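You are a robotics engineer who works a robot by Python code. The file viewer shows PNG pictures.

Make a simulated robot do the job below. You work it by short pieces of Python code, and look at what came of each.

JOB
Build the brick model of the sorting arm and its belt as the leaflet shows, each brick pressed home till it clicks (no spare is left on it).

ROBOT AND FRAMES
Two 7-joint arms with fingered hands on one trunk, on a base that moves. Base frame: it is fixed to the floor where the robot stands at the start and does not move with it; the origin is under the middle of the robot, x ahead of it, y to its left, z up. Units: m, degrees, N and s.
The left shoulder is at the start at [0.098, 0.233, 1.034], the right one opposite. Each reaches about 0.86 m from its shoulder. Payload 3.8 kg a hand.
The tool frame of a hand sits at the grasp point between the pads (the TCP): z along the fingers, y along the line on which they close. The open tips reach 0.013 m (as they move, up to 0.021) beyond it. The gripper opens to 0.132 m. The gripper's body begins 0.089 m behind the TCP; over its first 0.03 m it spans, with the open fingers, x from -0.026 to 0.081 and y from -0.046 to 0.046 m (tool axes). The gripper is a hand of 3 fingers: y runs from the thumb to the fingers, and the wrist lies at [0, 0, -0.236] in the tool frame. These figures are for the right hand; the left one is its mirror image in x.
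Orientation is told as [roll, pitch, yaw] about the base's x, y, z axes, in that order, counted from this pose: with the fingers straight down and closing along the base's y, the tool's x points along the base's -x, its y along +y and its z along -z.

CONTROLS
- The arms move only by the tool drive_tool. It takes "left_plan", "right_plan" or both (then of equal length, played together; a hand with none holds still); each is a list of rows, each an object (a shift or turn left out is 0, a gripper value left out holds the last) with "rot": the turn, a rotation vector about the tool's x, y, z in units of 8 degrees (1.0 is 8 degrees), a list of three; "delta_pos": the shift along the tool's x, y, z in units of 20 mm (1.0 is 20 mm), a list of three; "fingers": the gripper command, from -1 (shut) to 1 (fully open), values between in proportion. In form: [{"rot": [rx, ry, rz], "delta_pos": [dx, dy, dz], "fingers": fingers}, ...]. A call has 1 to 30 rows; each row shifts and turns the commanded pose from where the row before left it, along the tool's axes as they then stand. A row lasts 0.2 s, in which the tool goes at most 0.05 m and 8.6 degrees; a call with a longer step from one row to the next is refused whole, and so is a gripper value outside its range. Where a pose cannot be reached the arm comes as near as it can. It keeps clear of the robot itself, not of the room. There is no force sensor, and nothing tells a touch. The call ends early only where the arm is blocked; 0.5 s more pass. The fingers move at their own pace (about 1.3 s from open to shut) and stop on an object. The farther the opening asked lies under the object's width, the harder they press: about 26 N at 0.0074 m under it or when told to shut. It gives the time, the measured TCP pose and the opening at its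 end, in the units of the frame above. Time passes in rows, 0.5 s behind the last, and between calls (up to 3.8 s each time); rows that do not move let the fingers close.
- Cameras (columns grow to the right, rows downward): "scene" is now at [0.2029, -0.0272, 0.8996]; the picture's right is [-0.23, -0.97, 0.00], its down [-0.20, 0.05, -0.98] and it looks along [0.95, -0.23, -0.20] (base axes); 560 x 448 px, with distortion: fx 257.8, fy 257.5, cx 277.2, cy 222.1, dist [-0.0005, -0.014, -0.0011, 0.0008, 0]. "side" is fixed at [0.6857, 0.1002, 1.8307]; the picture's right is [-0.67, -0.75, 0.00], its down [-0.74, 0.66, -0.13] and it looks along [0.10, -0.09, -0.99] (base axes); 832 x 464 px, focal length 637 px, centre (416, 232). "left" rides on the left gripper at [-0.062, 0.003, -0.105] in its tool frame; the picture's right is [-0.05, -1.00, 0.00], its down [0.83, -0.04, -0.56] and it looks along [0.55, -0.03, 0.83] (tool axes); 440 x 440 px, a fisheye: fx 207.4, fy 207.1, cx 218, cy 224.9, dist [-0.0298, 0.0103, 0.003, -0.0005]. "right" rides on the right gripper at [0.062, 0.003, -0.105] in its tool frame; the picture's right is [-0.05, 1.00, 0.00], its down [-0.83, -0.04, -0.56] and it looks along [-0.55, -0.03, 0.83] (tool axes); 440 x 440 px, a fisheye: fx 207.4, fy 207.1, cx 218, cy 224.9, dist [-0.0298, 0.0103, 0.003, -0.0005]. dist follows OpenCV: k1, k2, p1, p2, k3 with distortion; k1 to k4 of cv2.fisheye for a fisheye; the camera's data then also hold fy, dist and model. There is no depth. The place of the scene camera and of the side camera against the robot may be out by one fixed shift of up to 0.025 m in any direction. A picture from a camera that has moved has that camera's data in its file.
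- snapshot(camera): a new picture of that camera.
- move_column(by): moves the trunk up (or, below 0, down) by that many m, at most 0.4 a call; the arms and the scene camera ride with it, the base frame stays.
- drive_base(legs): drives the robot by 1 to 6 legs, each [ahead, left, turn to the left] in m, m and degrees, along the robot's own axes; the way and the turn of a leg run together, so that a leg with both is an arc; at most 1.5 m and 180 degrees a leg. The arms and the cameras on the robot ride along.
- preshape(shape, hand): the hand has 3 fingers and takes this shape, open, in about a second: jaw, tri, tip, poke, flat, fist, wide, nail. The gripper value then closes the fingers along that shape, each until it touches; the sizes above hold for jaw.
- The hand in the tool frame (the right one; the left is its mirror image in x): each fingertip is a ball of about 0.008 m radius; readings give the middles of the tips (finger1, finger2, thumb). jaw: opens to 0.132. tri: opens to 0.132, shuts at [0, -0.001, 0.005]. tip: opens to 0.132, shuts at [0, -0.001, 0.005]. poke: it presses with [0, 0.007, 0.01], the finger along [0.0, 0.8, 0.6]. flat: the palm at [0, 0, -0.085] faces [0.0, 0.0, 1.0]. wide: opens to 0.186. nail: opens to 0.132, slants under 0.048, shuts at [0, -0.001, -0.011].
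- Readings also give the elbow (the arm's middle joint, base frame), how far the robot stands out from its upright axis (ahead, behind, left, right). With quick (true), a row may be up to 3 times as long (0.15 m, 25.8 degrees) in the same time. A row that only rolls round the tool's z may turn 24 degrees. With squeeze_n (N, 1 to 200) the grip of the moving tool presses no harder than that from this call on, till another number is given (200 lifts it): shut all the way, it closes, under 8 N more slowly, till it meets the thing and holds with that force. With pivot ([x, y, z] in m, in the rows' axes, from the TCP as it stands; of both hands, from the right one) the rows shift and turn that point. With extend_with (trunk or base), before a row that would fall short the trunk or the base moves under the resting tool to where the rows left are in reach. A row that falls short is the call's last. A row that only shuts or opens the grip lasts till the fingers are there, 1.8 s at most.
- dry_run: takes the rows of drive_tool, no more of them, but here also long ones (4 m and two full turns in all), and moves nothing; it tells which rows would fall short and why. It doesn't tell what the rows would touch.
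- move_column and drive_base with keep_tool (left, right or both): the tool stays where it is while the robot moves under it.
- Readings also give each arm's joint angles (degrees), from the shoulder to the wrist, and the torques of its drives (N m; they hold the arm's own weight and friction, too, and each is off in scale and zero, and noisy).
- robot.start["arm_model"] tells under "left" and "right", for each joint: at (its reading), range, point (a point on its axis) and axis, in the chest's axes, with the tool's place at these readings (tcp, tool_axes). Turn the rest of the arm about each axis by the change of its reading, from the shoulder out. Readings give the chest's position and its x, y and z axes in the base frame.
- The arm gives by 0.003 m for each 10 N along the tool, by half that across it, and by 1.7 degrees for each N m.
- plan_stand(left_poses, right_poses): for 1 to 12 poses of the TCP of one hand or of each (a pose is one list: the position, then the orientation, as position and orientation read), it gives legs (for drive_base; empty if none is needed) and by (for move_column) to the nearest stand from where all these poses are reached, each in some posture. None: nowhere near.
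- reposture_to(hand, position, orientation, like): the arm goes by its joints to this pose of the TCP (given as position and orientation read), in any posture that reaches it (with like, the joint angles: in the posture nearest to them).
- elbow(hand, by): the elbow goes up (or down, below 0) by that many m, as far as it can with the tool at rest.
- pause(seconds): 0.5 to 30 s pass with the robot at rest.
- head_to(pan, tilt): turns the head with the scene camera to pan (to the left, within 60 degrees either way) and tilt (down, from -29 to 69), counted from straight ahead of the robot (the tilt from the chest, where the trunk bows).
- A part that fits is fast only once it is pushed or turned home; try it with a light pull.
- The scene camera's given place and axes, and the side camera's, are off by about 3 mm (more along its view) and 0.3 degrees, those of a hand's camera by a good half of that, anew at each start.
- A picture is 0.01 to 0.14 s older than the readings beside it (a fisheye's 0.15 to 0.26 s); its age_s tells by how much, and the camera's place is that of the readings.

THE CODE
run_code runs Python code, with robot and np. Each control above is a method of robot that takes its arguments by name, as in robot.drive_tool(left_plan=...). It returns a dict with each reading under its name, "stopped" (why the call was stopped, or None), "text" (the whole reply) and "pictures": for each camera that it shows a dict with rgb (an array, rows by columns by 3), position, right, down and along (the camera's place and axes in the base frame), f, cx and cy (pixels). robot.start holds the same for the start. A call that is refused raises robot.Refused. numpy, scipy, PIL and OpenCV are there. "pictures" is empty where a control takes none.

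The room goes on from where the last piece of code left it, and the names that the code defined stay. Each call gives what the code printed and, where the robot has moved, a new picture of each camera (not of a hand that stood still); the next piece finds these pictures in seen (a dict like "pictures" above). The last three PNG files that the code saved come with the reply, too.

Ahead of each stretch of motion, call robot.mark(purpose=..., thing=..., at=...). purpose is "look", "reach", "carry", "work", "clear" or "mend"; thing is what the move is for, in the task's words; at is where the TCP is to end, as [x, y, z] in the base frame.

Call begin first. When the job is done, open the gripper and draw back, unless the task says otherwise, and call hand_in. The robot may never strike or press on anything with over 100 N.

Request:
begin()

```text
The code runs in /workdir/runs/start0.
clock: 0.0
left_position: [0.4809, 0.154, 1.0317]
left_orientation: [0.0, 0.0, 0.1]
left_width: 0.1317
left_shape: jaw
left_fingertips: [[-0.0124, 0.0737, 0.0047], [0.0121, 0.0733, 0.0055], [0.0002, -0.075, 0.0048]]
left_joint angles: [128.8, 63.6, -56.1, 96.7, -69.7, 115.2, -20.6]
left_joint torques: [14.56, 2.92, 6.27, -1.34, -0.03, -0.06, 0.04]
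left_elbow: [0.3625, 0.3962, 1.1328]
right_position: [0.4468, -0.2374, 0.9864]
right_orientation: [0.0, -0.1, 0.0]
right_width: 0.1318
right_shape: jaw
right_fingertips: [[0.0122, 0.0746, 0.0045], [-0.0124, 0.0733, 0.0059], [0.0, -0.0747, 0.0044]]
right_joint angles: [111.7, 77.9, -42.9, 111.2, -70.0, 115.2, 156.0]
right_joint torques: [11.68, 4.15, 4.19, -0.89, -0.13, -0.01, 0.1]
right_elbow: [0.3136, -0.4687, 1.0863]
trunk travel left (down, up): [-0.325, 0.157]
robot x, y, heading: [0.0012, 0.004, -0.1]
stands out: [0.57, 0.283, 0.465, 0.542]
chest position: [0.0503, -0.0001, 1.0243]
chest axes: [[0.8578, 0.0, -0.514], [0.0, 1.0, 0.0], [0.514, 0.0, 0.8578]]
head pan, tilt: [-13.4, 11.8]
at 0 s; pictures: scene, right, left, side
```

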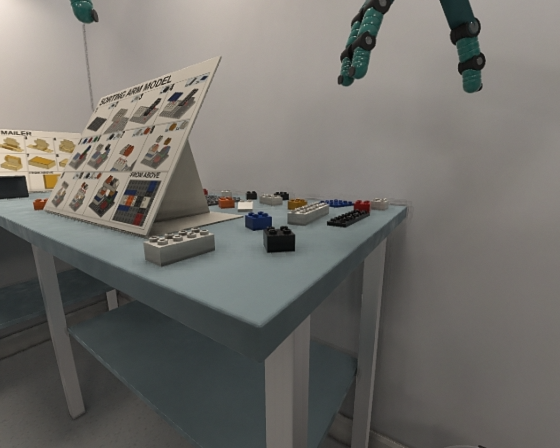

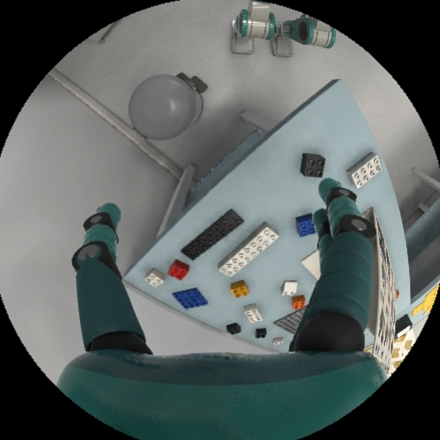

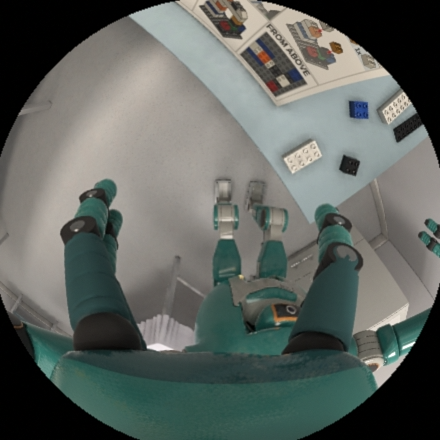

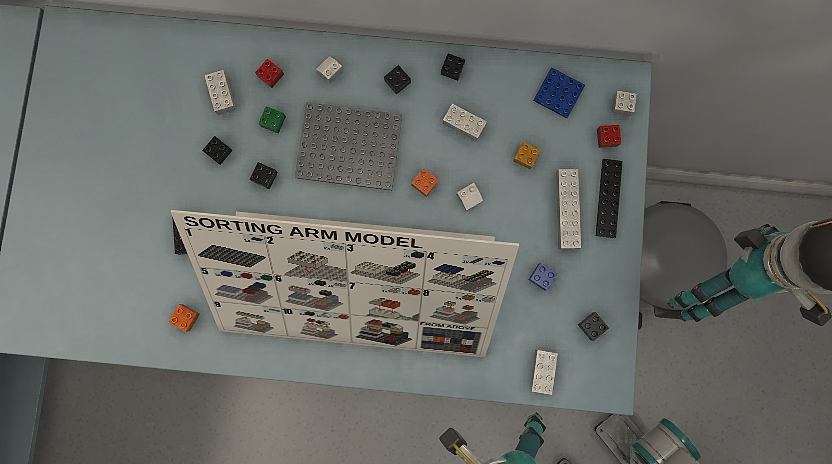

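```python
from PIL import Image
import cv2, json
S=robot.start
print(S.keys())
for k,v in S['pictures'].items():
    print(k,{a:(b if a!='rgb' else b.shape) for a,b in v.items()})
print(S['arm_model'])
def crop(img,box,sc,name):
    im=Image.fromarray(img).crop(box); im=im.resize((int(im.width*sc),int(im.height*sc)),Image.LANCZOS); im.save(name)
crop(S['pictures']['side']['rgb'],(160,200,530,370),4,'a.png')
crop(S['pictures']['scene']['rgb'],(30,50,240,250),5,'b.png')
crop(S['pictures']['side']['rgb'],(160,40,660,260),3,'c.png')
```

```text
dict_keys(['stopped', 'text', 'clock', 'left_position', 'left_orientation', 'left_width', 'left_shape', 'left_fingertips', 'left_joint angles', 'left_joint torques', 'left_elbow', 'right_position', 'right_orientation', 'right_width', 'right_shape', 'right_fingertips', 'right_joint angles', 'right_joint torques', 'right_elbow', 'trunk travel left (down, up)', 'robot x, y, heading', 'stands out', 'chest position', 'chest axes', 'head pan, tilt', 'pictures', 'arm_model'])
scene {'position': array([ 0.2029, -0.0272,  0.8996]), 'right': array([-0.2315, -0.9728,  0.    ]), 'down': array([-0.1986,  0.0473, -0.9789]), 'along': array([ 0.9523, -0.2267, -0.2041]), 'f': 257.8, 'cx': 277.2, 'cy': 222.1, 'fy': 257.5, 'dist': array([-0.0005, -0.014 , -0.0011,  0.0008,  0.    ]), 'model': 'radial', 'age_s': 0.02, 'rgb': (448, 560, 3)}
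right {'position': array([ 0.3859, -0.2338,  1.0903]), 'right': array([5.140e-02, 9.987e-01, 2.000e-04]), 'down': array([ 0.8298, -0.0429,  0.5564]), 'along': array([ 0.5556, -0.0284, -0.831 ]), 'f': 207.4, 'cx': 218.0, 'cy': 224.9, 'fy': 207.1, 'dist': array([-0.0298,  0.0103,  0.003 , -0.0005]), 'model': 'fisheye', 'age_s': 0.214, 'rgb': (440, 440, 3)}
left {'position': array([0.5448, 0.1568, 1.1357]), 'right': array([ 0.0526, -0.9986,  0.0016]), 'down': array([-0.8305, -0.0429,  0.5554]), 'along': array([-0.5547, -0.0305, -0.8316]), 'f': 207.4, 'cx': 218.0, 'cy': 224.9, 'fy': 207.1, 'dist': array([-0.0298,  0.0103,  0.003 , -0.0005]), 'model': 'fisheye', 'age_s': 0.2, 'rgb': (440, 440, 3)}
side {'position': array([0.6857, 0.1002, 1.8307]), 'right': array([-0.6656, -0.7463,  0.    ]), 'down': array([-0.7401,  0.6601, -0.1281]), 'along': array([ 0.0956, -0.0853, -0.9918]), 'f': 637.4, 'cx': 416.0, 'cy': 232.0, 'age_s': 0.018, 'rgb': (464, 832, 3)}
{'left': {'at': [128.83, 63.64, -56.1, 96.7, -69.71, 115.16, -20.65], 'range': [[-66.0, 170.0], [-23.0, 147.0], [-147.0, 147.0], [2.0, 144.0], [-164.0, 164.0], [-115.0, 115.0], [-172.0, 172.0]], 'point': [[0.02, 0.1739, 0.0], [0.0359, 0.2331, 0.0317], [0.0878, 0.2877, 0.0923], [0.2124, 0.3919, 0.2518], [0.2339, 0.3251, 0.3227], [0.2451, 0.1538, 0.4298], [0.2734, 0.1538, 0.3826]], 'axis': [[0.0, -0.9553, -0.2955], [-0.6271, -0.2302, 0.7442], [-0.5367, -0.5647, -0.627], [0.8354, -0.251, -0.4891], [-0.0554, 0.8467, -0.5292], [0.8026, 0.353, 0.4808], [-0.514, 0.0003, 0.8578]], 'slides': [False, False, False, False, False, False, False], 'tcp': [0.3666, 0.1537, 0.227], 'tool_axes': [[-0.8578, -0.0004, -0.514], [-0.0002, 1.0, -0.0005], [0.514, -0.0003, -0.8578]]}, 'right': {'at': [111.7, 77.86, -42.88, 111.21, -70.03, 115.16, 155.98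], 'range': [[-66.0, 170.0], [-23.0, 147.0], [-147.0, 147.0], [2.0, 144.0], [-164.0, 164.0], [-115.0, 115.0], [-172.0, 172.0]], 'point': [[0.02, -0.1739, 0.0], [0.039, -0.2347, 0.0267], [0.083, -0.31, 0.0683], [0.194, -0.4686, 0.1881], [0.2187, -0.4051, 0.2609], [0.2383, -0.2378, 0.373], [0.2666, -0.2378, 0.3258]], 'axis': [[0.0, -0.9553, 0.2955], [0.3698, -0.2746, -0.8876], [0.4552, -0.7793, 0.4307], [-0.8451, -0.2259, 0.4845], [0.0966, 0.8269, 0.554], [-0.7827, 0.407, -0.4709], [0.5154, -0.0002, -0.857]], 'slides': [False, False, False, False, False, False, False], 'tcp': [0.3601, -0.2378, 0.1704], 'tool_axes': [[-0.857, -0.0001, -0.5154], [0.0, 1.0, -0.0003], [0.5154, -0.0002, -0.857]]}}
at 0 s; pictures: a.png, b.png, c.png
```

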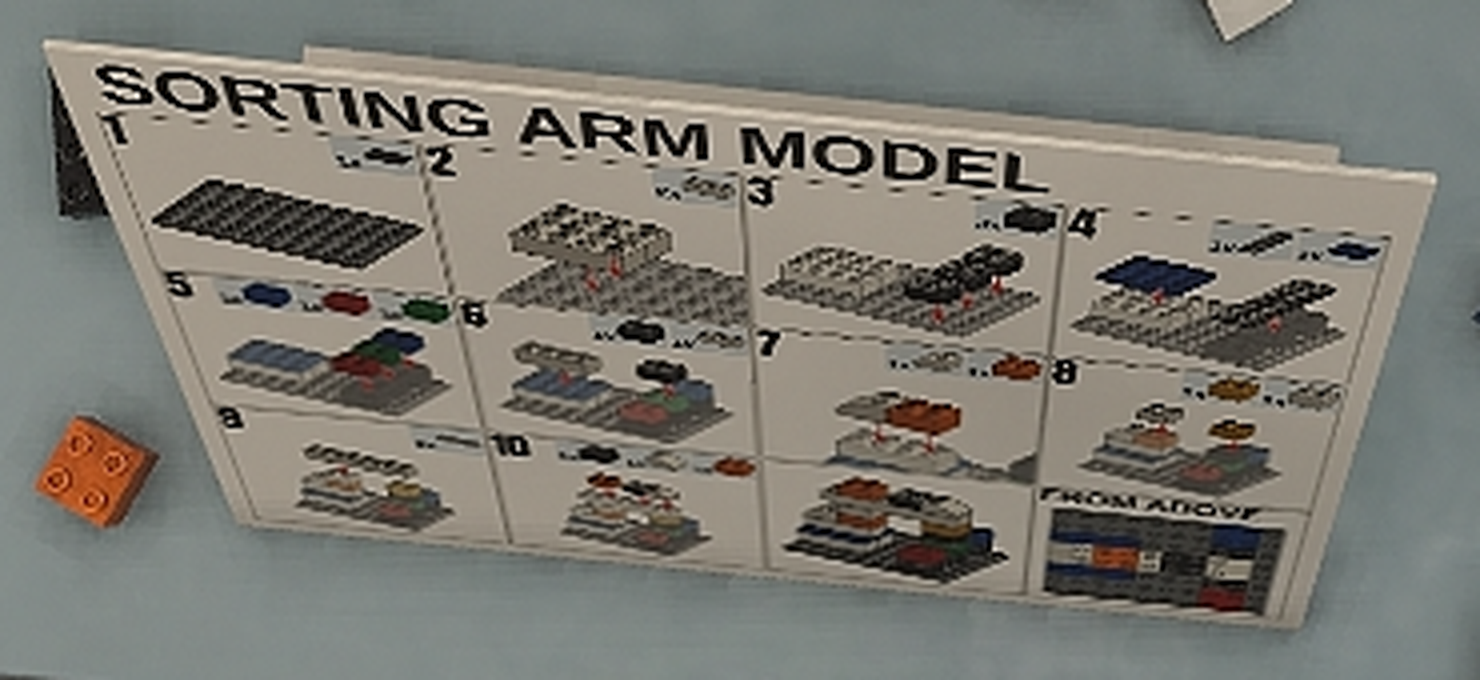

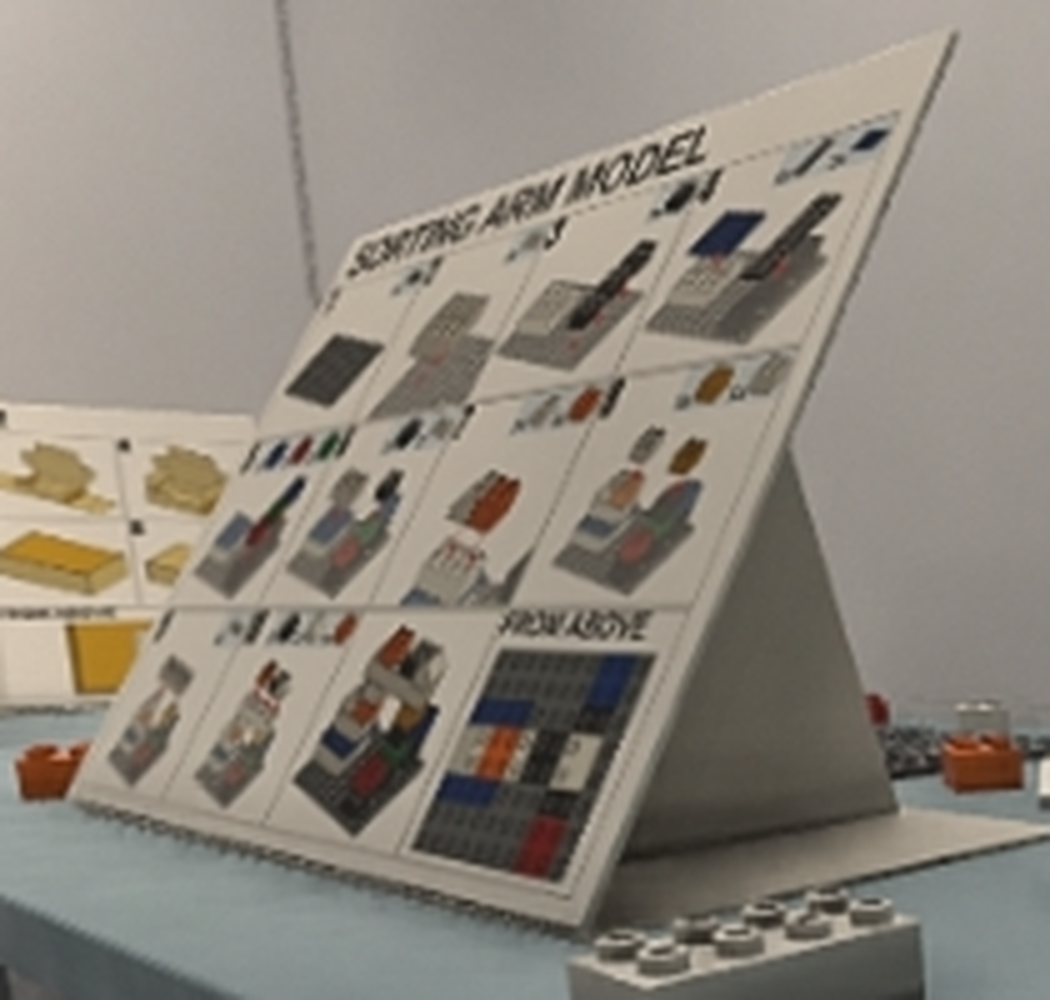

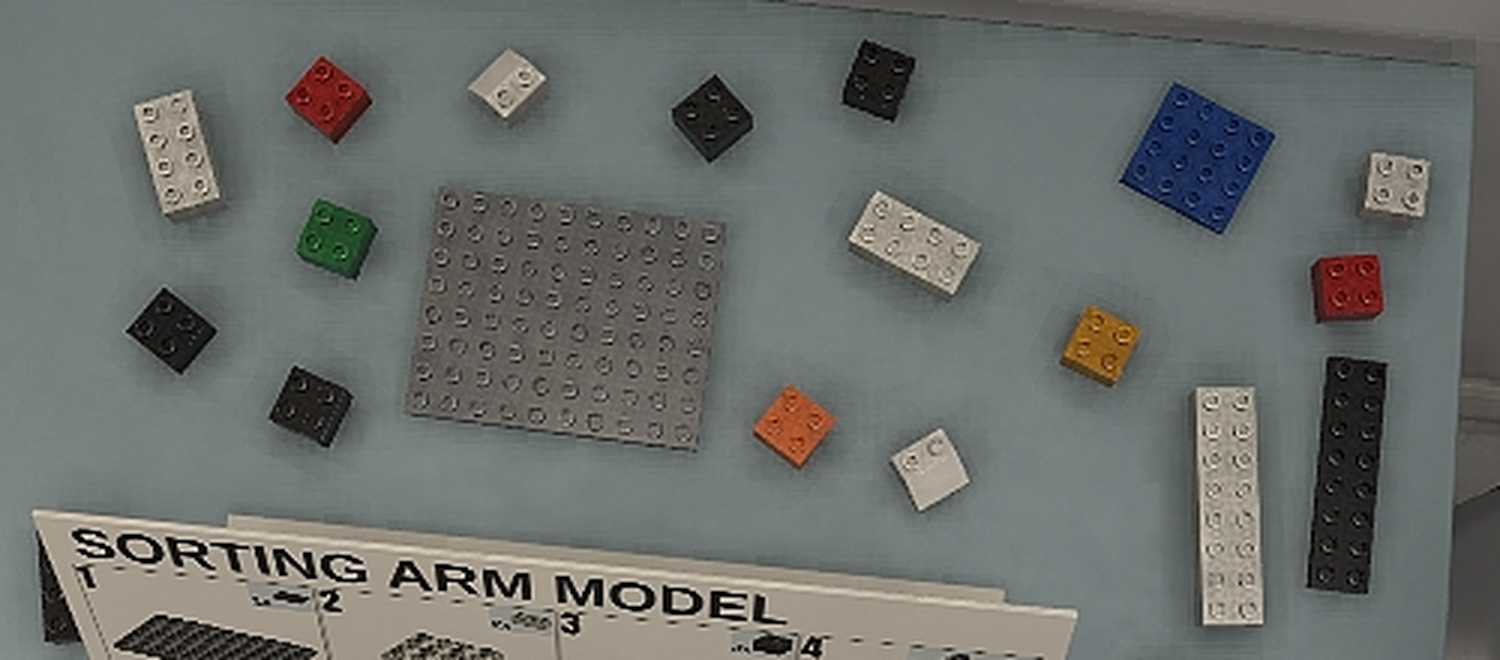

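```python
from scipy.spatial.transform import Rotation as Rot
from scipy.optimize import least_squares
def camR(c): return np.array([c['right'],c['down'],c['along']])
def Kmat(c): return np.array([[c['f'],0,c['cx']],[0,c.get('fy',c['f']),c['cy']],[0,0,1.]])
def proj(c,P):
    P=np.atleast_2d(np.array(P,float)); q=(P-c['position'])@camR(c).T
    m=c.get('model')
    if m=='fisheye':
        r=np.hypot(q[:,0],q[:,1]); th=np.arctan2(r,q[:,2]); k=c['dist']
        td=th*(1+k[0]*th**2+k[1]*th**4+k[2]*th**6+k[3]*th**8)
        x=q[:,0]/np.maximum(r,1e-12)*td; y=q[:,1]/np.maximum(r,1e-12)*td
    else:
        x=q[:,0]/q[:,2]; y=q[:,1]/q[:,2]
        if m=='radial':
            k1,k2,p1,p2,k3=c['dist']; r2=x*x+y*y; d=1+k1*r2+k2*r2**2+k3*r2**3
            x,y=x*d+2*p1*x*y+p2*(r2+2*x*x), y*d+p1*(r2+2*y*y)+2*p2*x*y
    return np.c_[c['f']*x+c['cx'],c.get('fy',c['f'])*y+c['cy']]
def ray(c,uv):
    uv=np.atleast_2d(np.array(uv,float)); m=c.get('model')
    x=(uv[:,0]-c['cx'])/c['f']; y=(uv[:,1]-c['cy'])/c.get('fy',c['f'])
    if m=='fisheye':
        td=np.hypot(x,y); th=td.copy(); k=c['dist']
        for i in range(20): th=td/(1+k[0]*th**2+k[1]*th**4+k[2]*th**6+k[3]*th**8)
        s=np.sin(th)/np.maximum(td,1e-12); d=np.c_[x*s,y*s,np.cos(th)]
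    else:
        if m=='radial':
            p=cv2.undistortPoints(uv.reshape(-1,1,2),Kmat(c),np.array(c['dist'])).reshape(-1,2); x,y=p[:,0],p[:,1]
        d=np.c_[x,y,np.ones_like(x)]; d/=np.linalg.norm(d,axis=1)[:,None]
    return d@camR(c)
def onz(c,uv,z):
    d=ray(c,uv); t=(z-c['position'][2])/d[:,2]; return c['position']+d*t[:,None]
def tri(obs):
    A=np.zeros((3,3));b=np.zeros(3)
    for c,uv in obs:
        d=ray(c,uv)[0]; M=np.eye(3)-np.outer(d,d); A+=M;b+=M@c['position']
    p=np.linalg.solve(A,b)
    return p,[np.round(proj(c,p)[0]-uv,1) for c,uv in obs]
P0=S['pictures']
np.set_printoptions(precision=4,suppress=True,linewidth=160)
print('corner',tri([(P0['scene'],(262,327)),(P0['right'],(338,79)),(P0['left'],(311,225)),(P0['side'],(633,414))]))
print('corner nos',tri([(P0['right'],(338,79)),(P0['left'],(311,225))]))
print('far corner',tri([(P0['scene'],(409,206)),(P0['right'],(124,283)),(P0['side'],(652,62))]))
print('leaf br',tri([(P0['scene'],(146,237)),(P0['left'],(278,105)),(P0['side'],(485,357))]))
print('leaf tr',tri([(P0['scene'],(221,57)),(P0['side'],(519,244))]))
print('leaf tl',tri([(P0['scene'],(101,97)),(P0['side'],(171,210))]))
print('leaf bl',tri([(P0['scene'],(44,211)),(P0['side'],(220,331))]))
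crop(P0['left']['rgb'],(180,0,440,200),5,'a.png')
crop(P0['right']['rgb'],(110,70,440,380),4,'b.png')
```

```text
corner (array([ 0.3372, -0.0516,  0.8028]), [array([2.8, 7.3]), array([3.3, 3. ]), array([ 1.5, -1.8]), array([3.2, 2.6])])
corner nos (array([ 0.3308, -0.053 ,  0.7968]), [array([ 0.5, -1. ]), array([ 0.3, -0.8])])
far corner (array([ 0.7321, -0.4759,  0.8066]), [array([-2.2,  1.5]), array([-1.3,  1.3]), array([1.9, 1. ])])
leaf br (array([0.5587, 0.0642, 0.8109]), [array([0.2, 0.7]), array([ 0.7, -3. ]), array([1.8, 2.7])])
leaf tr (array([ 0.666 , -0.0462,  1.0736]), [array([ 0.6, -0. ]), array([-0.6,  0.5])])
leaf tl (array([0.9738, 0.239 , 1.0743]), [array([0.9, 0.1]), array([-0.8,  1.4])])
leaf bl (array([0.8729, 0.3504, 0.8068]), [array([0.4, 0. ]), array([-0.1,  0.4])])
at 0 s; pictures: a.png, b.png
```

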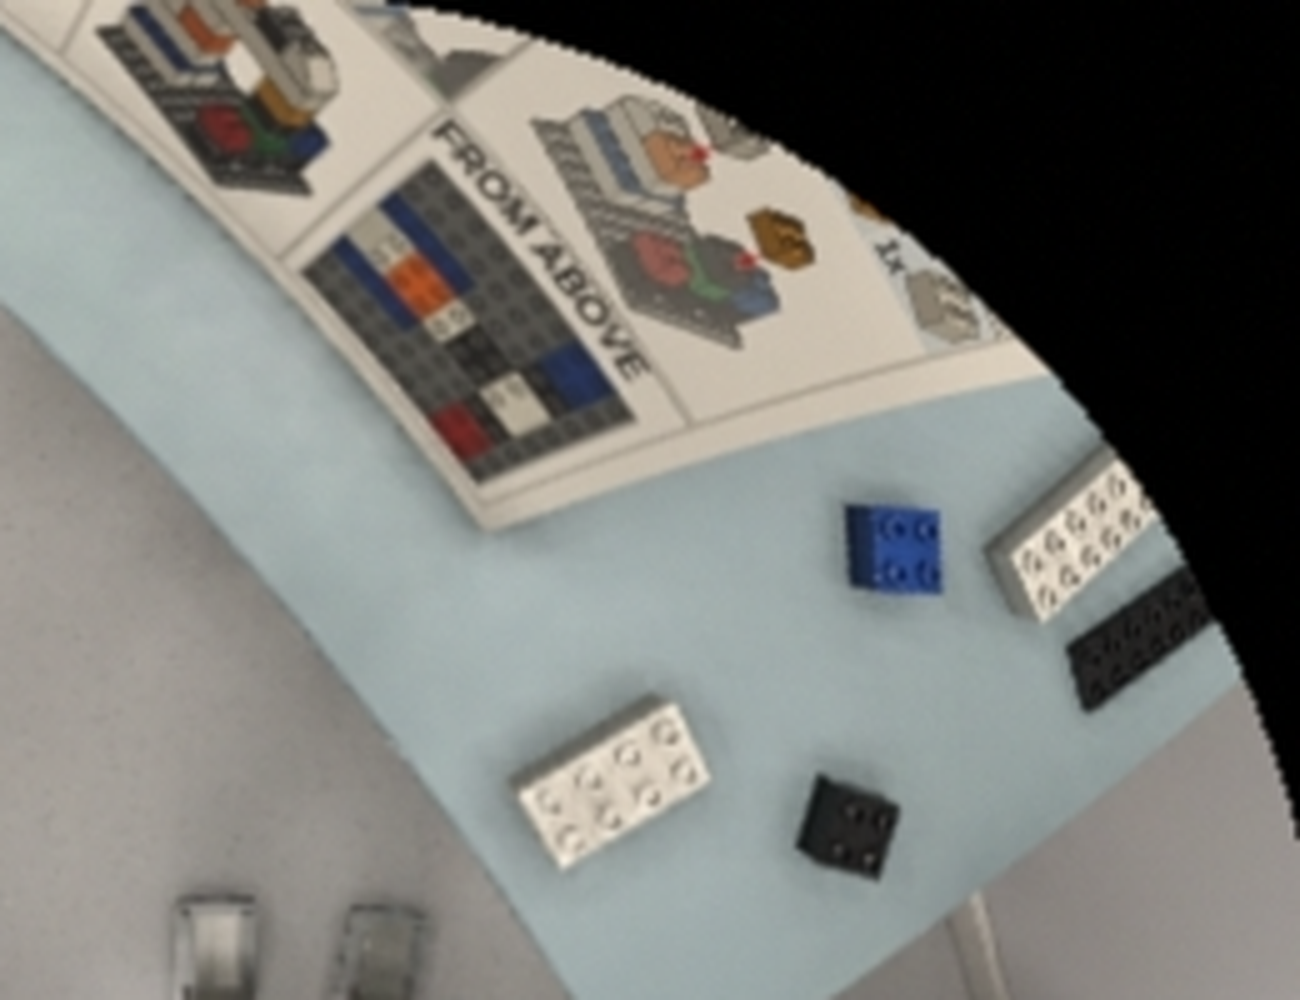

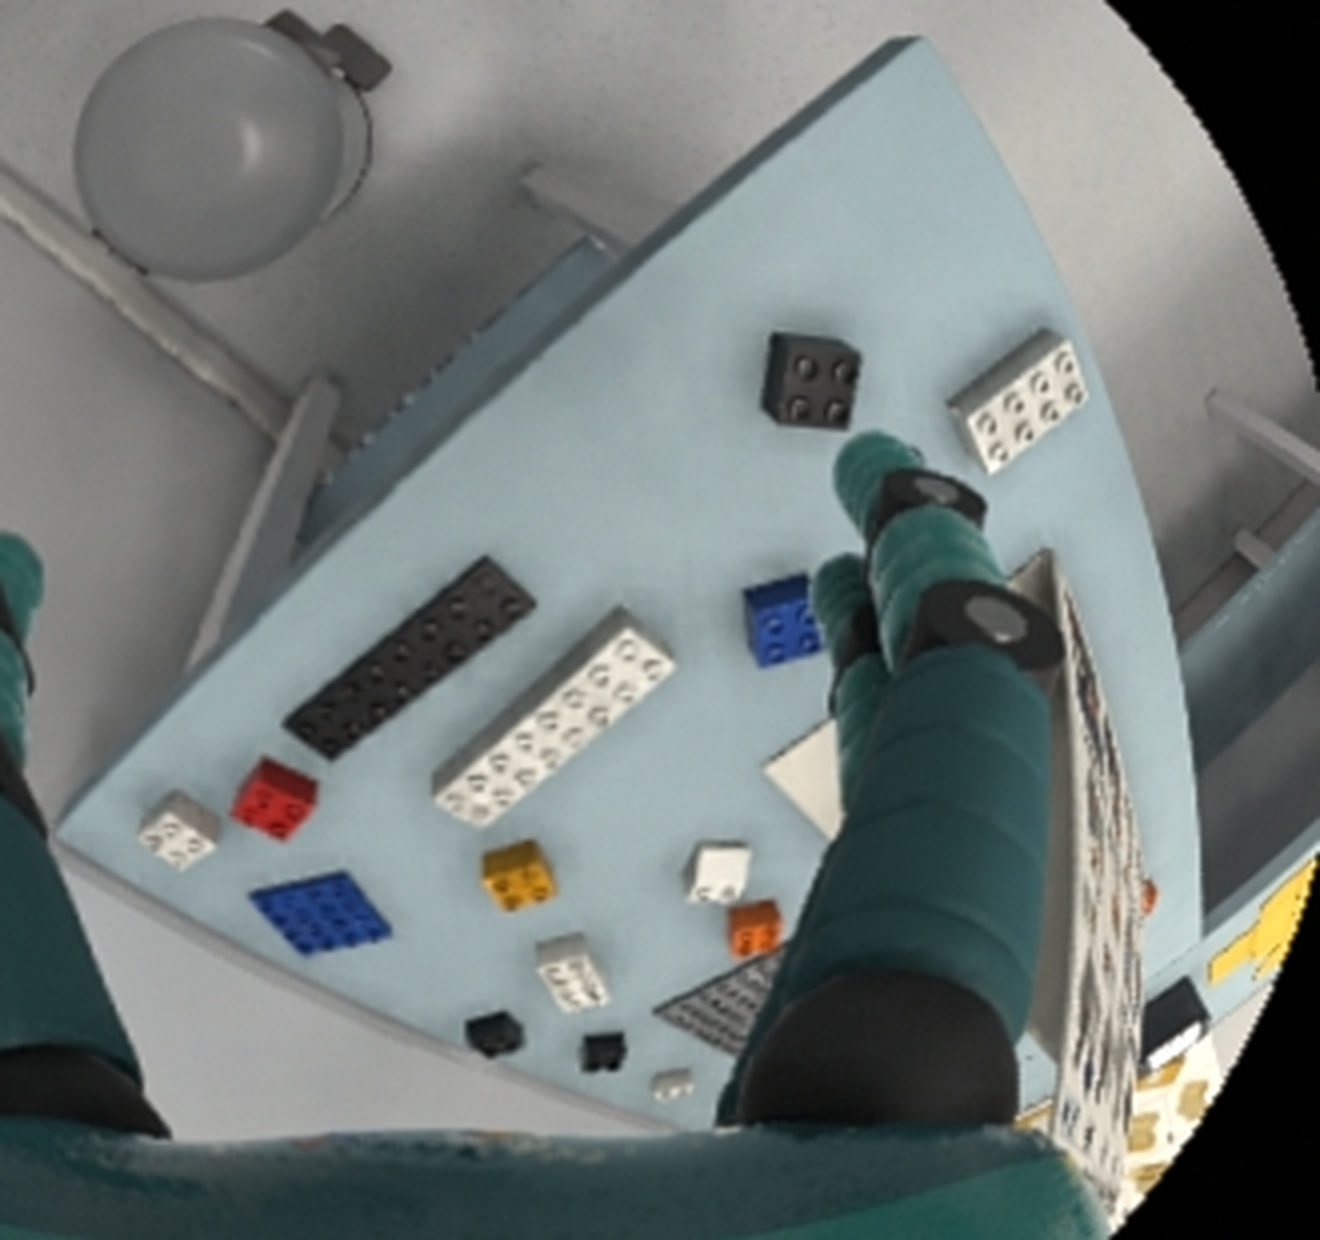

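```python
import time, os
print(os.cpu_count())
def snap(cam,n=1):
    ims=[]
    for i in range(n):
        r=robot.snapshot(camera=cam); c=dict(r['pictures'][cam]); ims.append(c['rgb'].astype(np.float32))
    c['img']=np.mean(ims,0); c['rgb']=np.clip(c['img']+.5,0,255).astype(np.uint8); c['r']={k:v for k,v in r.items() if k!='pictures'}
    return c
t=time.time()
A0={k:snap(k,4) for k in ['side','scene','left','right']}
print(time.time()-t, A0['side']['r'])
def rect(c,O,ex,ey,w,h,res,interp=cv2.INTER_CUBIC):
    xs=np.arange(0,w,res); ys=np.arange(0,h,res); X,Y=np.meshgrid(xs,ys)
    P=np.array(O)+X.reshape(-1,1)*np.array(ex)+Y.reshape(-1,1)*np.array(ey)
    uv=proj(c,P).astype(np.float32).reshape(len(ys),len(xs),2)
    return cv2.remap(c['rgb'],uv[...,0],uv[...,1],interp)
tl=np.array([0.9738,0.239,1.0743]);tr=np.array([0.666,-0.0462,1.0736]);bl=np.array([0.8729,0.3504,0.8068])
ex=(tr-tl)/np.linalg.norm(tr-tl); ey=(bl-tl)/np.linalg.norm(bl-tl)
Image.fromarray(rect(A0['side'],tl,ex,ey,0.425,0.31,0.0003)).save('a.png')
Image.fromarray(rect(A0['scene'],tl,ex,ey,0.425,0.31,0.0003)).save('b.png')
```

```text
2
9.859992742538452 {'stopped': None, 'text': 'taken', 'taken': ''}
at 0 s; pictures: a.png, b.png
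```

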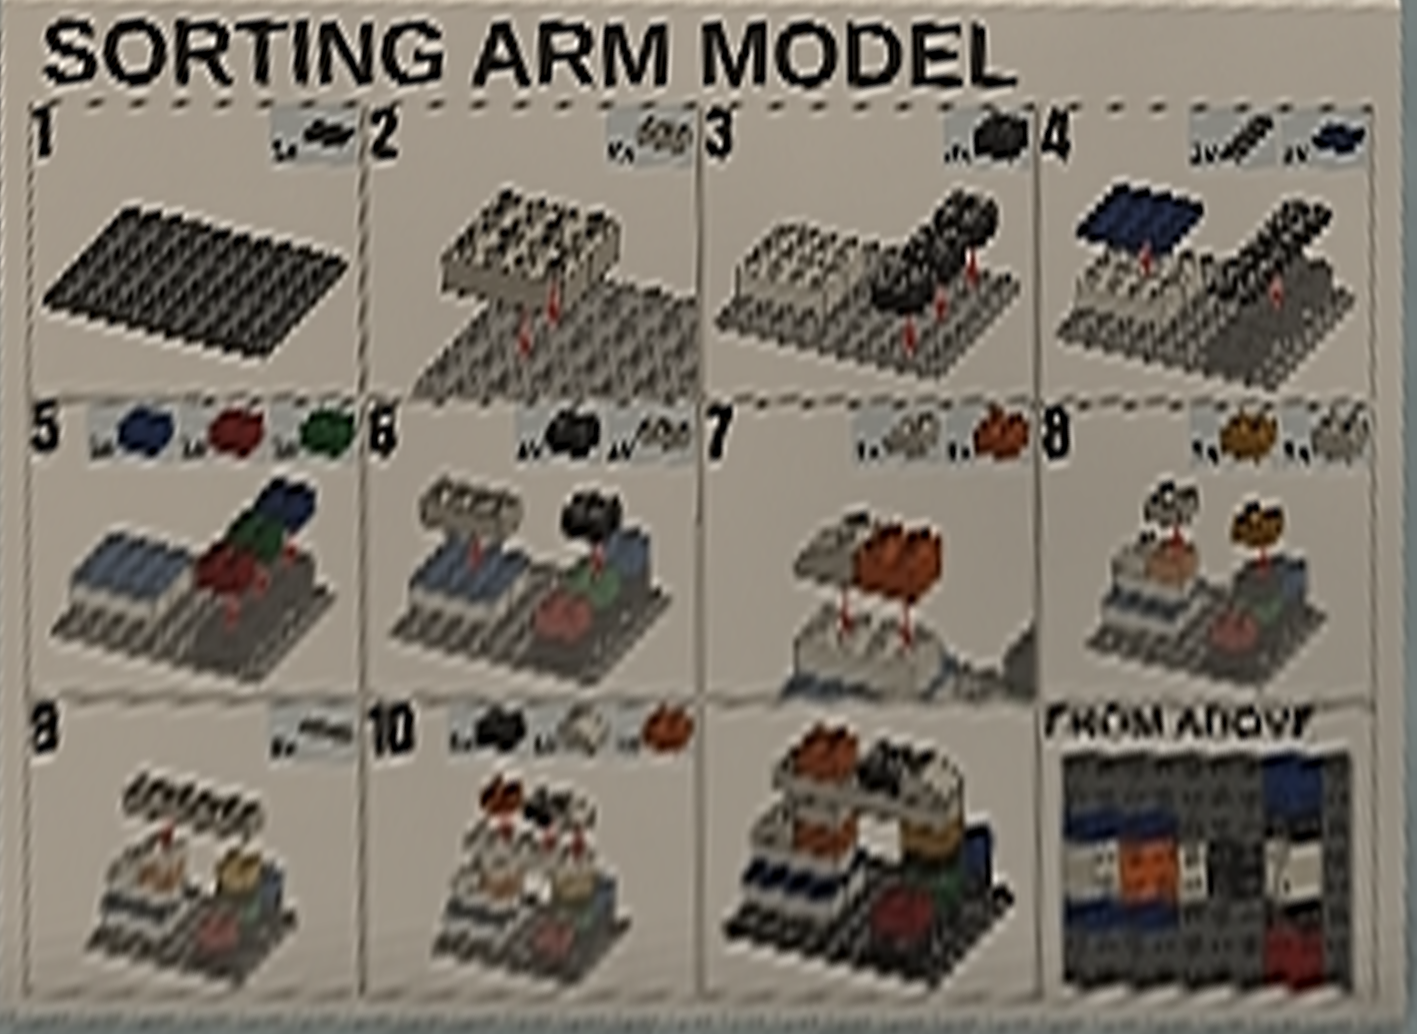

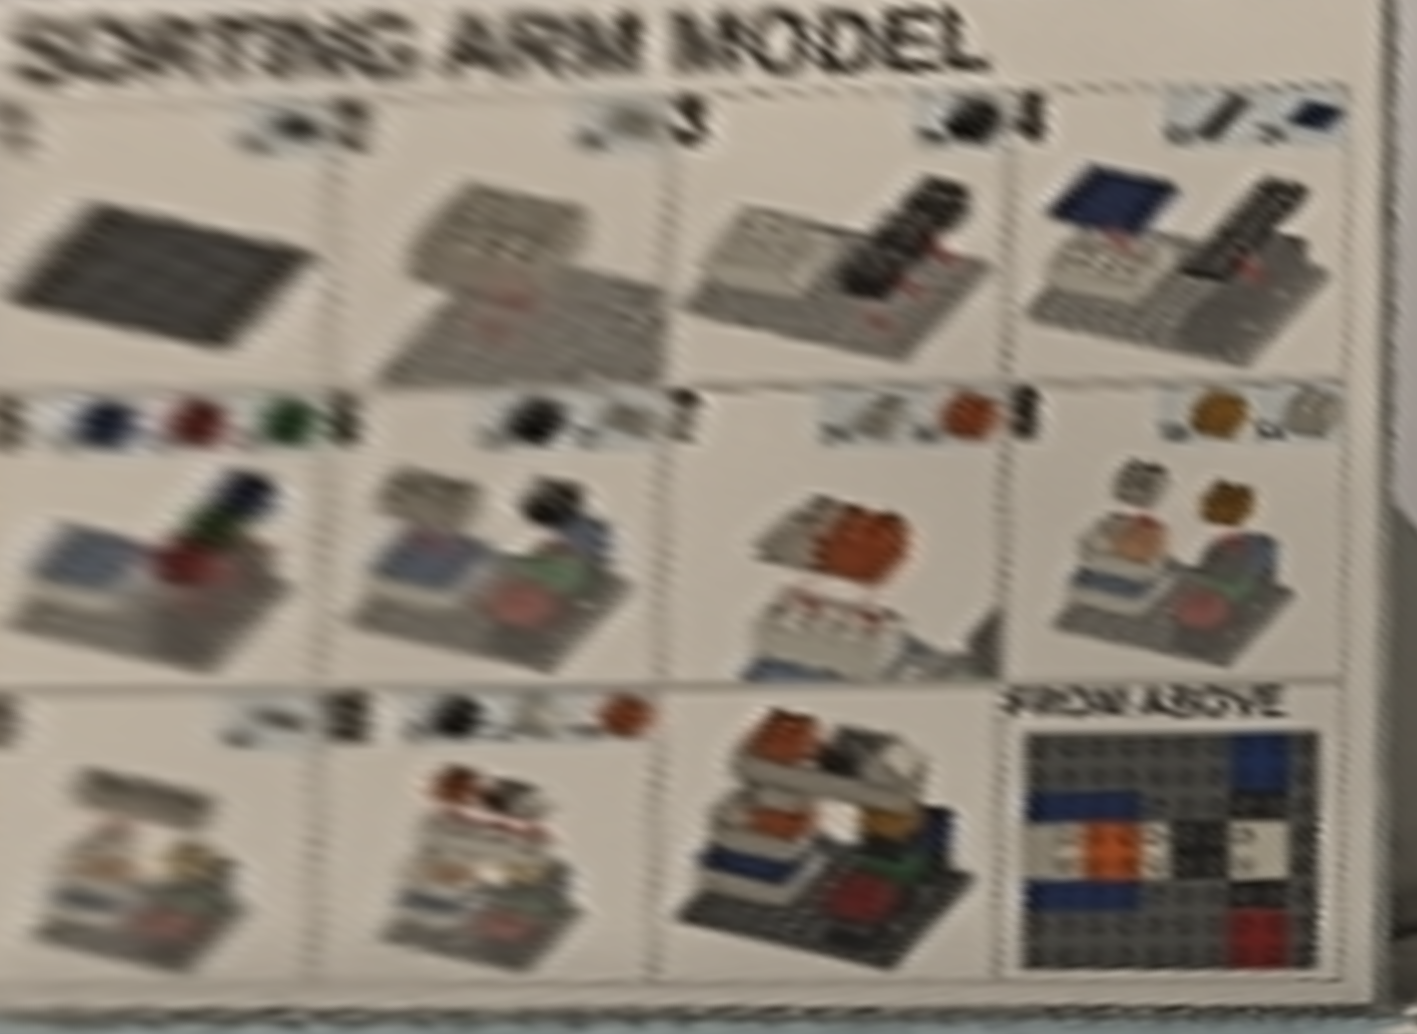

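```python
sd=A0['side']
ZT=0.803
pts=onz(sd,[(633,414),(652,62),(0,353),(45,8)],ZT); print(pts)
d=pts[2]-pts[0]; ang=np.degrees(np.arctan2(d[1],d[0])); print(ang, np.degrees(np.arctan2(*(pts[1]-pts[0])[[1,0]])))
U=np.array([np.cos(np.radians(ang)),np.sin(np.radians(ang)),0]); V=np.array([U[1],-U[0],0]); C0=pts[0].copy(); C0[2]=0
def T2B(u,v,z=0): return C0+u*U+v*V+np.array([0,0,z])
def B2T(p): p=np.array(p)-C0; return np.stack([p@U,p@V,p[...,2]],-1)
print('baseboard',B2T(onz(sd,[(700,184),(800,192)],0.0)))
print('bin',B2T(onz(sd,[(675,255),(727,255),(675,201)],0.3)))
print('leaf',B2T(np.array([tl,tr,bl])))
print('robot',B2T([0,0,0]))
im=rect(sd,T2B(0.9,0.65,ZT+0.019),-U,-V,1.0,0.7,0.0007)
im=np.clip(255*(im/255.)**0.75,0,255).astype(np.uint8)
for u in np.arange(0,0.9,0.1):
    x=int((0.9-u)/0.0007); cv2.line(im,(x,0),(x,12),(255,0,0),1); cv2.putText(im,'%.1f'%u,(x,25),0,0.5,(255,0,0))
for v in np.arange(0,0.65,0.1):
    y=int((0.65-v)/0.0007); cv2.line(im,(0,y),(12,y),(255,0,0),1); cv2.putText(im,'%.1f'%v,(14,y),0,0.5,(255,0,0))
Image.fromarray(im).save('a.png')
```

```text
[[ 0.3436 -0.0506  0.803 ]
 [ 0.7357 -0.4768  0.803 ]
 [ 1.0796  0.6333  0.803 ]
 [ 1.4923  0.2273  0.803 ]]
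42.89608056993911 -47.390861599047184
baseboard [[-0.4382  0.5765  0.    ]
 [-0.7298  0.5801  0.    ]]
bin [[-0.255   0.3221  0.3   ]
 [-0.3797  0.3338  0.3   ]
 [-0.2494  0.4542  0.3   ]]
leaf [[0.6588 0.2168 1.0743]
 [0.2392 0.2162 1.0736]
 [0.6607 0.0665 0.8068]]
robot [-0.2173 -0.2709  0.    ]
at 0 s; pictures: a.png
```

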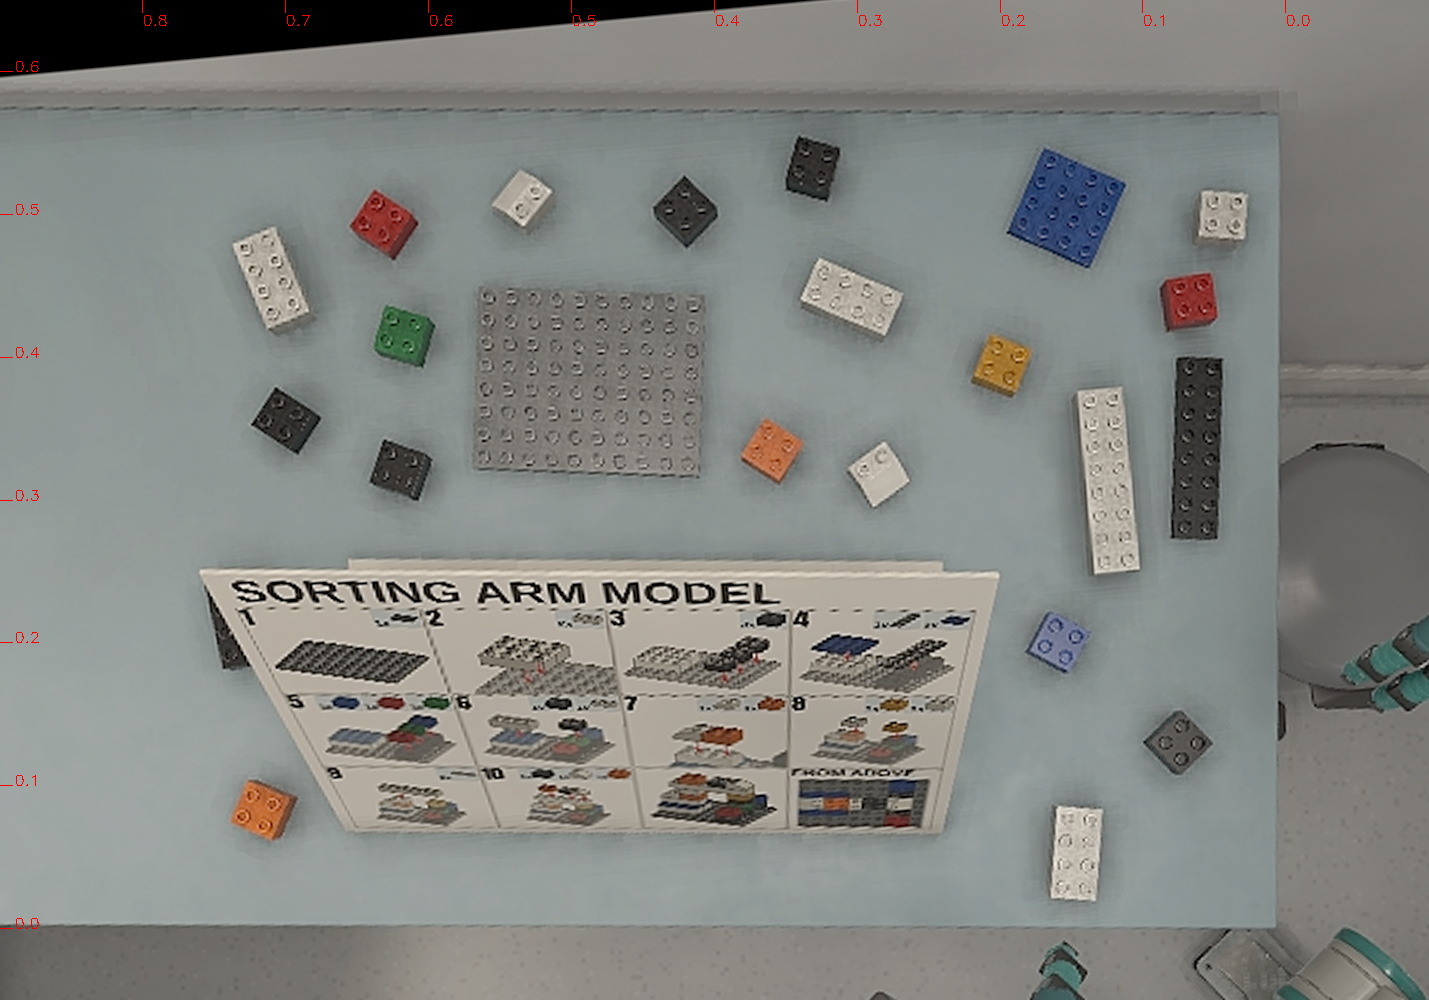

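```python
HD=ang-90
print(onz(A0['left'],[(224,179),(256,181),(224,203)],0.02))
def pz(u,v,z,yaw): return list(T2B(u,v,z))+[0,0,yaw]
for L,Rr in [([pz(.55,.38,.82,HD),pz(.43,.43,.82,HD),pz(.71,.45,.82,HD)],[pz(.43,.43,.82,HD),pz(.55,.38,.82,HD),pz(.15,.5,.82,HD)]),
             (None,[pz(.43,.43,.82,HD),pz(.55,.38,.82,HD),pz(.15,.5,.82,HD),pz(.04,.5,.82,HD),pz(.14,.05,.82,HD)]),
             ([pz(.55,.38,.82,HD),pz(.43,.43,.82,HD),pz(.53,.51,.82,HD)],None)]:
    kw={}
    if L: kw['left_poses']=L
    if Rr: kw['right_poses']=Rr
    try:
        r=robot.plan_stand(**kw); print(r)
        if r.get('legs'):
            x=np.array([0.0012,0.004]);h=0
            for a,l,t in r['legs']:
                print('leg',a,l,t)
    except Exception as e: print(e)
crop(A0['left']['rgb'],(140,160,340,360),5,'a.png')
crop(A0['right']['rgb'],(200,0,360,80),6,'b.png')
```

```text
[[ 0.1185  0.0982  0.02  ]
 [ 0.119  -0.0886  0.02  ]
 [-0.0377  0.0879  0.02  ]]
{'stopped': None, 'text': 'legs: [[0.6, 0.3, 0.0], [0.0, 0.0, -30.0]]\nby: 0.1', 'legs': [[0.6, 0.3, 0.0], [0.0, 0.0, -30.0]], 'by': 0.1, 'pictures': {}}
leg 0.6 0.3 0.0
leg 0.0 0.0 -30.0
{'stopped': None, 'text': 'legs: [[0.675, 0.375, 0.0]]\nby: 0.1', 'legs': [[0.675, 0.375, 0.0]], 'by': 0.1, 'pictures': {}}
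leg 0.675 0.375 0.0
{'stopped': None, 'text': 'legs: [[0.525, 0.225, 0.0], [0.0, 0.0, -60.0]]\nby: 0.1', 'legs': [[0.525, 0.225, 0.0], [0.0, 0.0, -60.0]], 'by': 0.1, 'pictures': {}}
leg 0.525 0.225 0.0
leg 0.0 0.0 -60.0
at 0 s; pictures: scene, side, a.png, b.png
```

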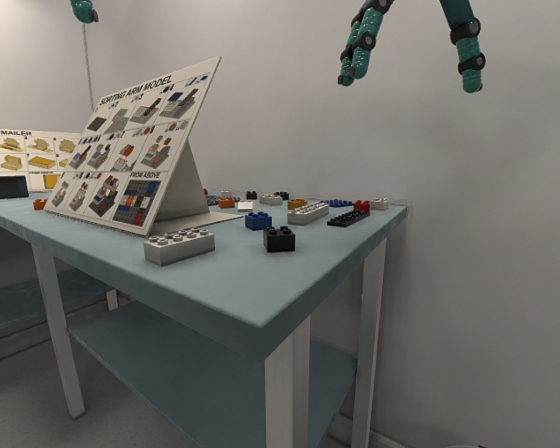

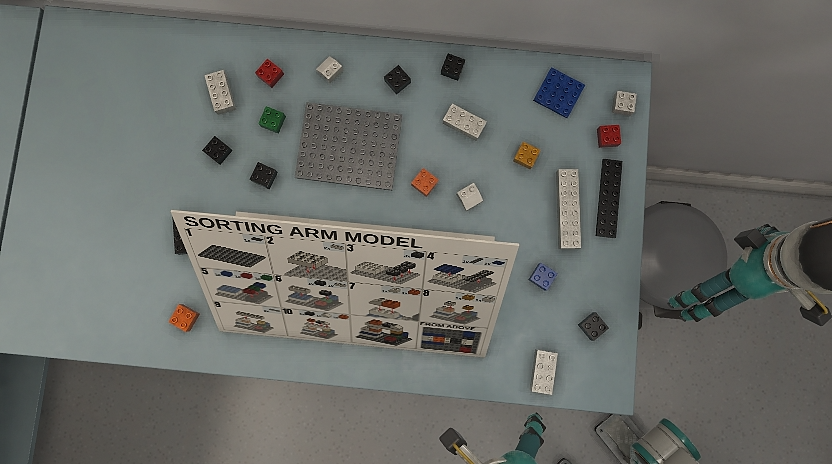

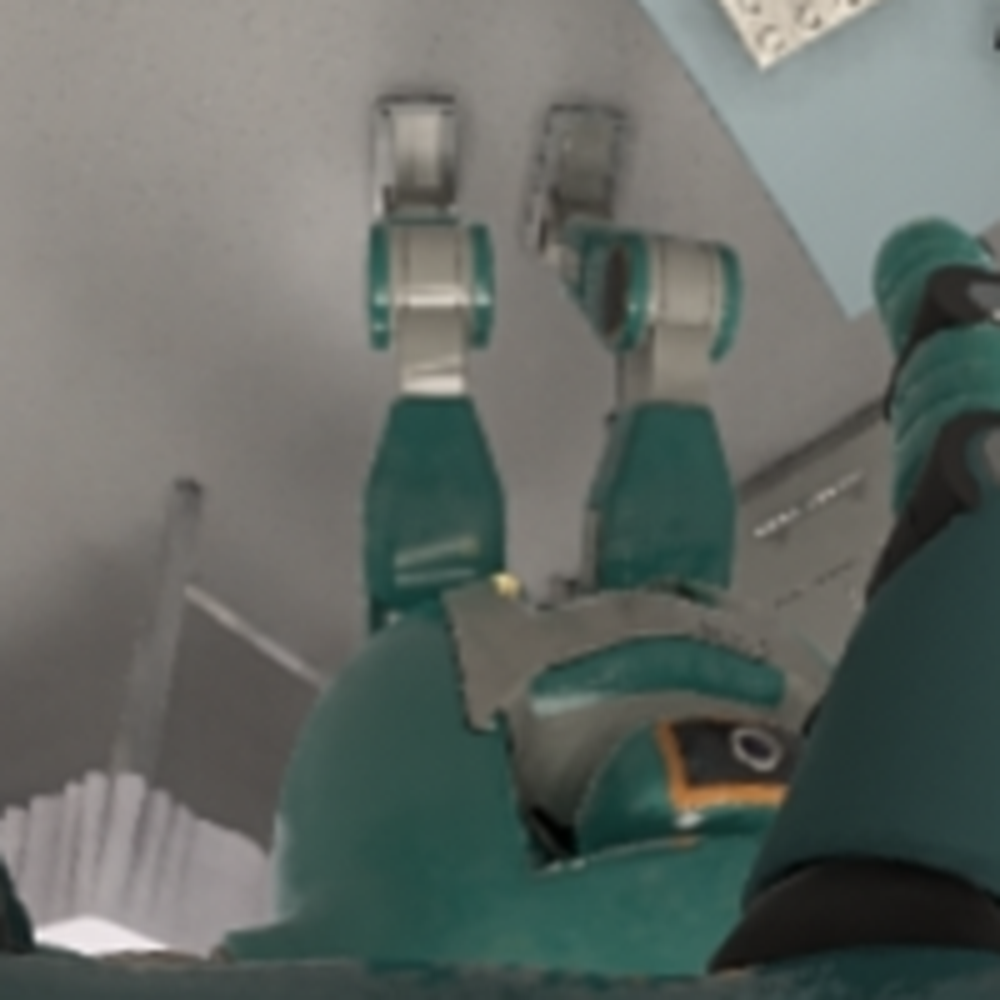

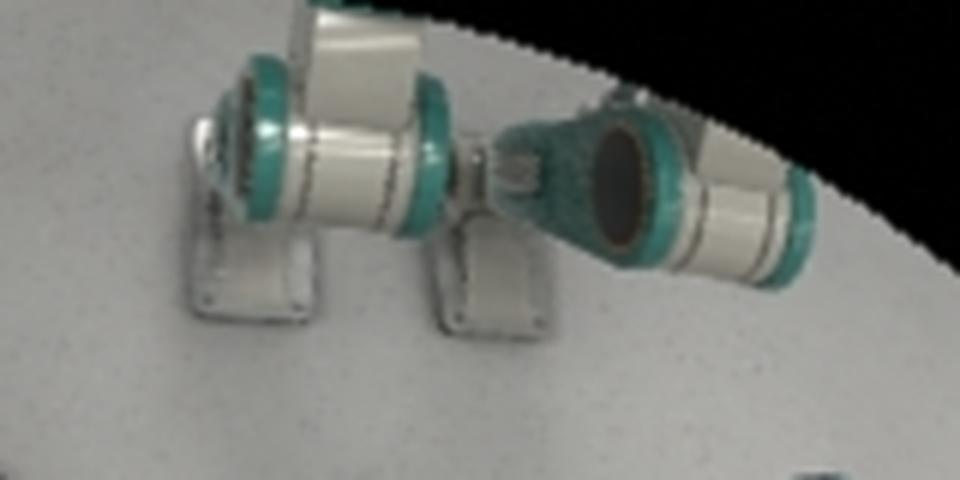

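```python
robot.mark(purpose="reach",thing="bricks on the table (trunk up to reach over the leaflet)",at=[0.4468,-0.2374,1.11])
r=robot.move_column(by=0.12); print(r['text']); R=r
```

```text
clock: 2.1
left_position: [0.4822, 0.1538, 1.1496]
left_orientation: [-0.1, 0.2, 0.0]
left_width: 0.1317
left_shape: jaw
left_fingertips: [[-0.0124, 0.0737, 0.0047], [0.0121, 0.0733, 0.0055], [0.0002, -0.075, 0.0048]]
left_joint angles: [112.3, 56.2, -54.2, 88.0, -75.3, 115.6, -27.4]
left_joint torques: [15.52, 4.64, 6.43, -0.65, 0.1, 0.02, 0.09]
left_elbow: [0.3344, 0.3763, 1.2518]
right_position: [0.4489, -0.2383, 1.105]
right_orientation: [0.1, 0.0, 0.0]
right_width: 0.1318
right_shape: jaw
right_fingertips: [[0.0122, 0.0746, 0.0045], [-0.0124, 0.0733, 0.0059], [0.0, -0.0747, 0.0044]]
right_joint angles: [98.4, 70.8, -46.2, 103.5, -74.9, 113.5, 150.0]
right_joint torques: [13.01, 4.72, 4.72, -0.74, -0.05, 0.15, 0.17]
right_elbow: [0.2869, -0.458, 1.217]
trunk travel left (down, up): [-0.445, 0.037]
robot x, y, heading: [0.0013, 0.004, -0.1]
stands out: [0.571, 0.28, 0.451, 0.531]
chest position: [0.0134, 0.0004, 1.1474]
chest axes: [[0.9574, 0.0, -0.2888], [0.0, 1.0, 0.0], [0.2888, 0.0, 0.9574]]
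head pan, tilt: [-13.4, 11.8]
at 2 s; pictures: scene, right, left, side
```

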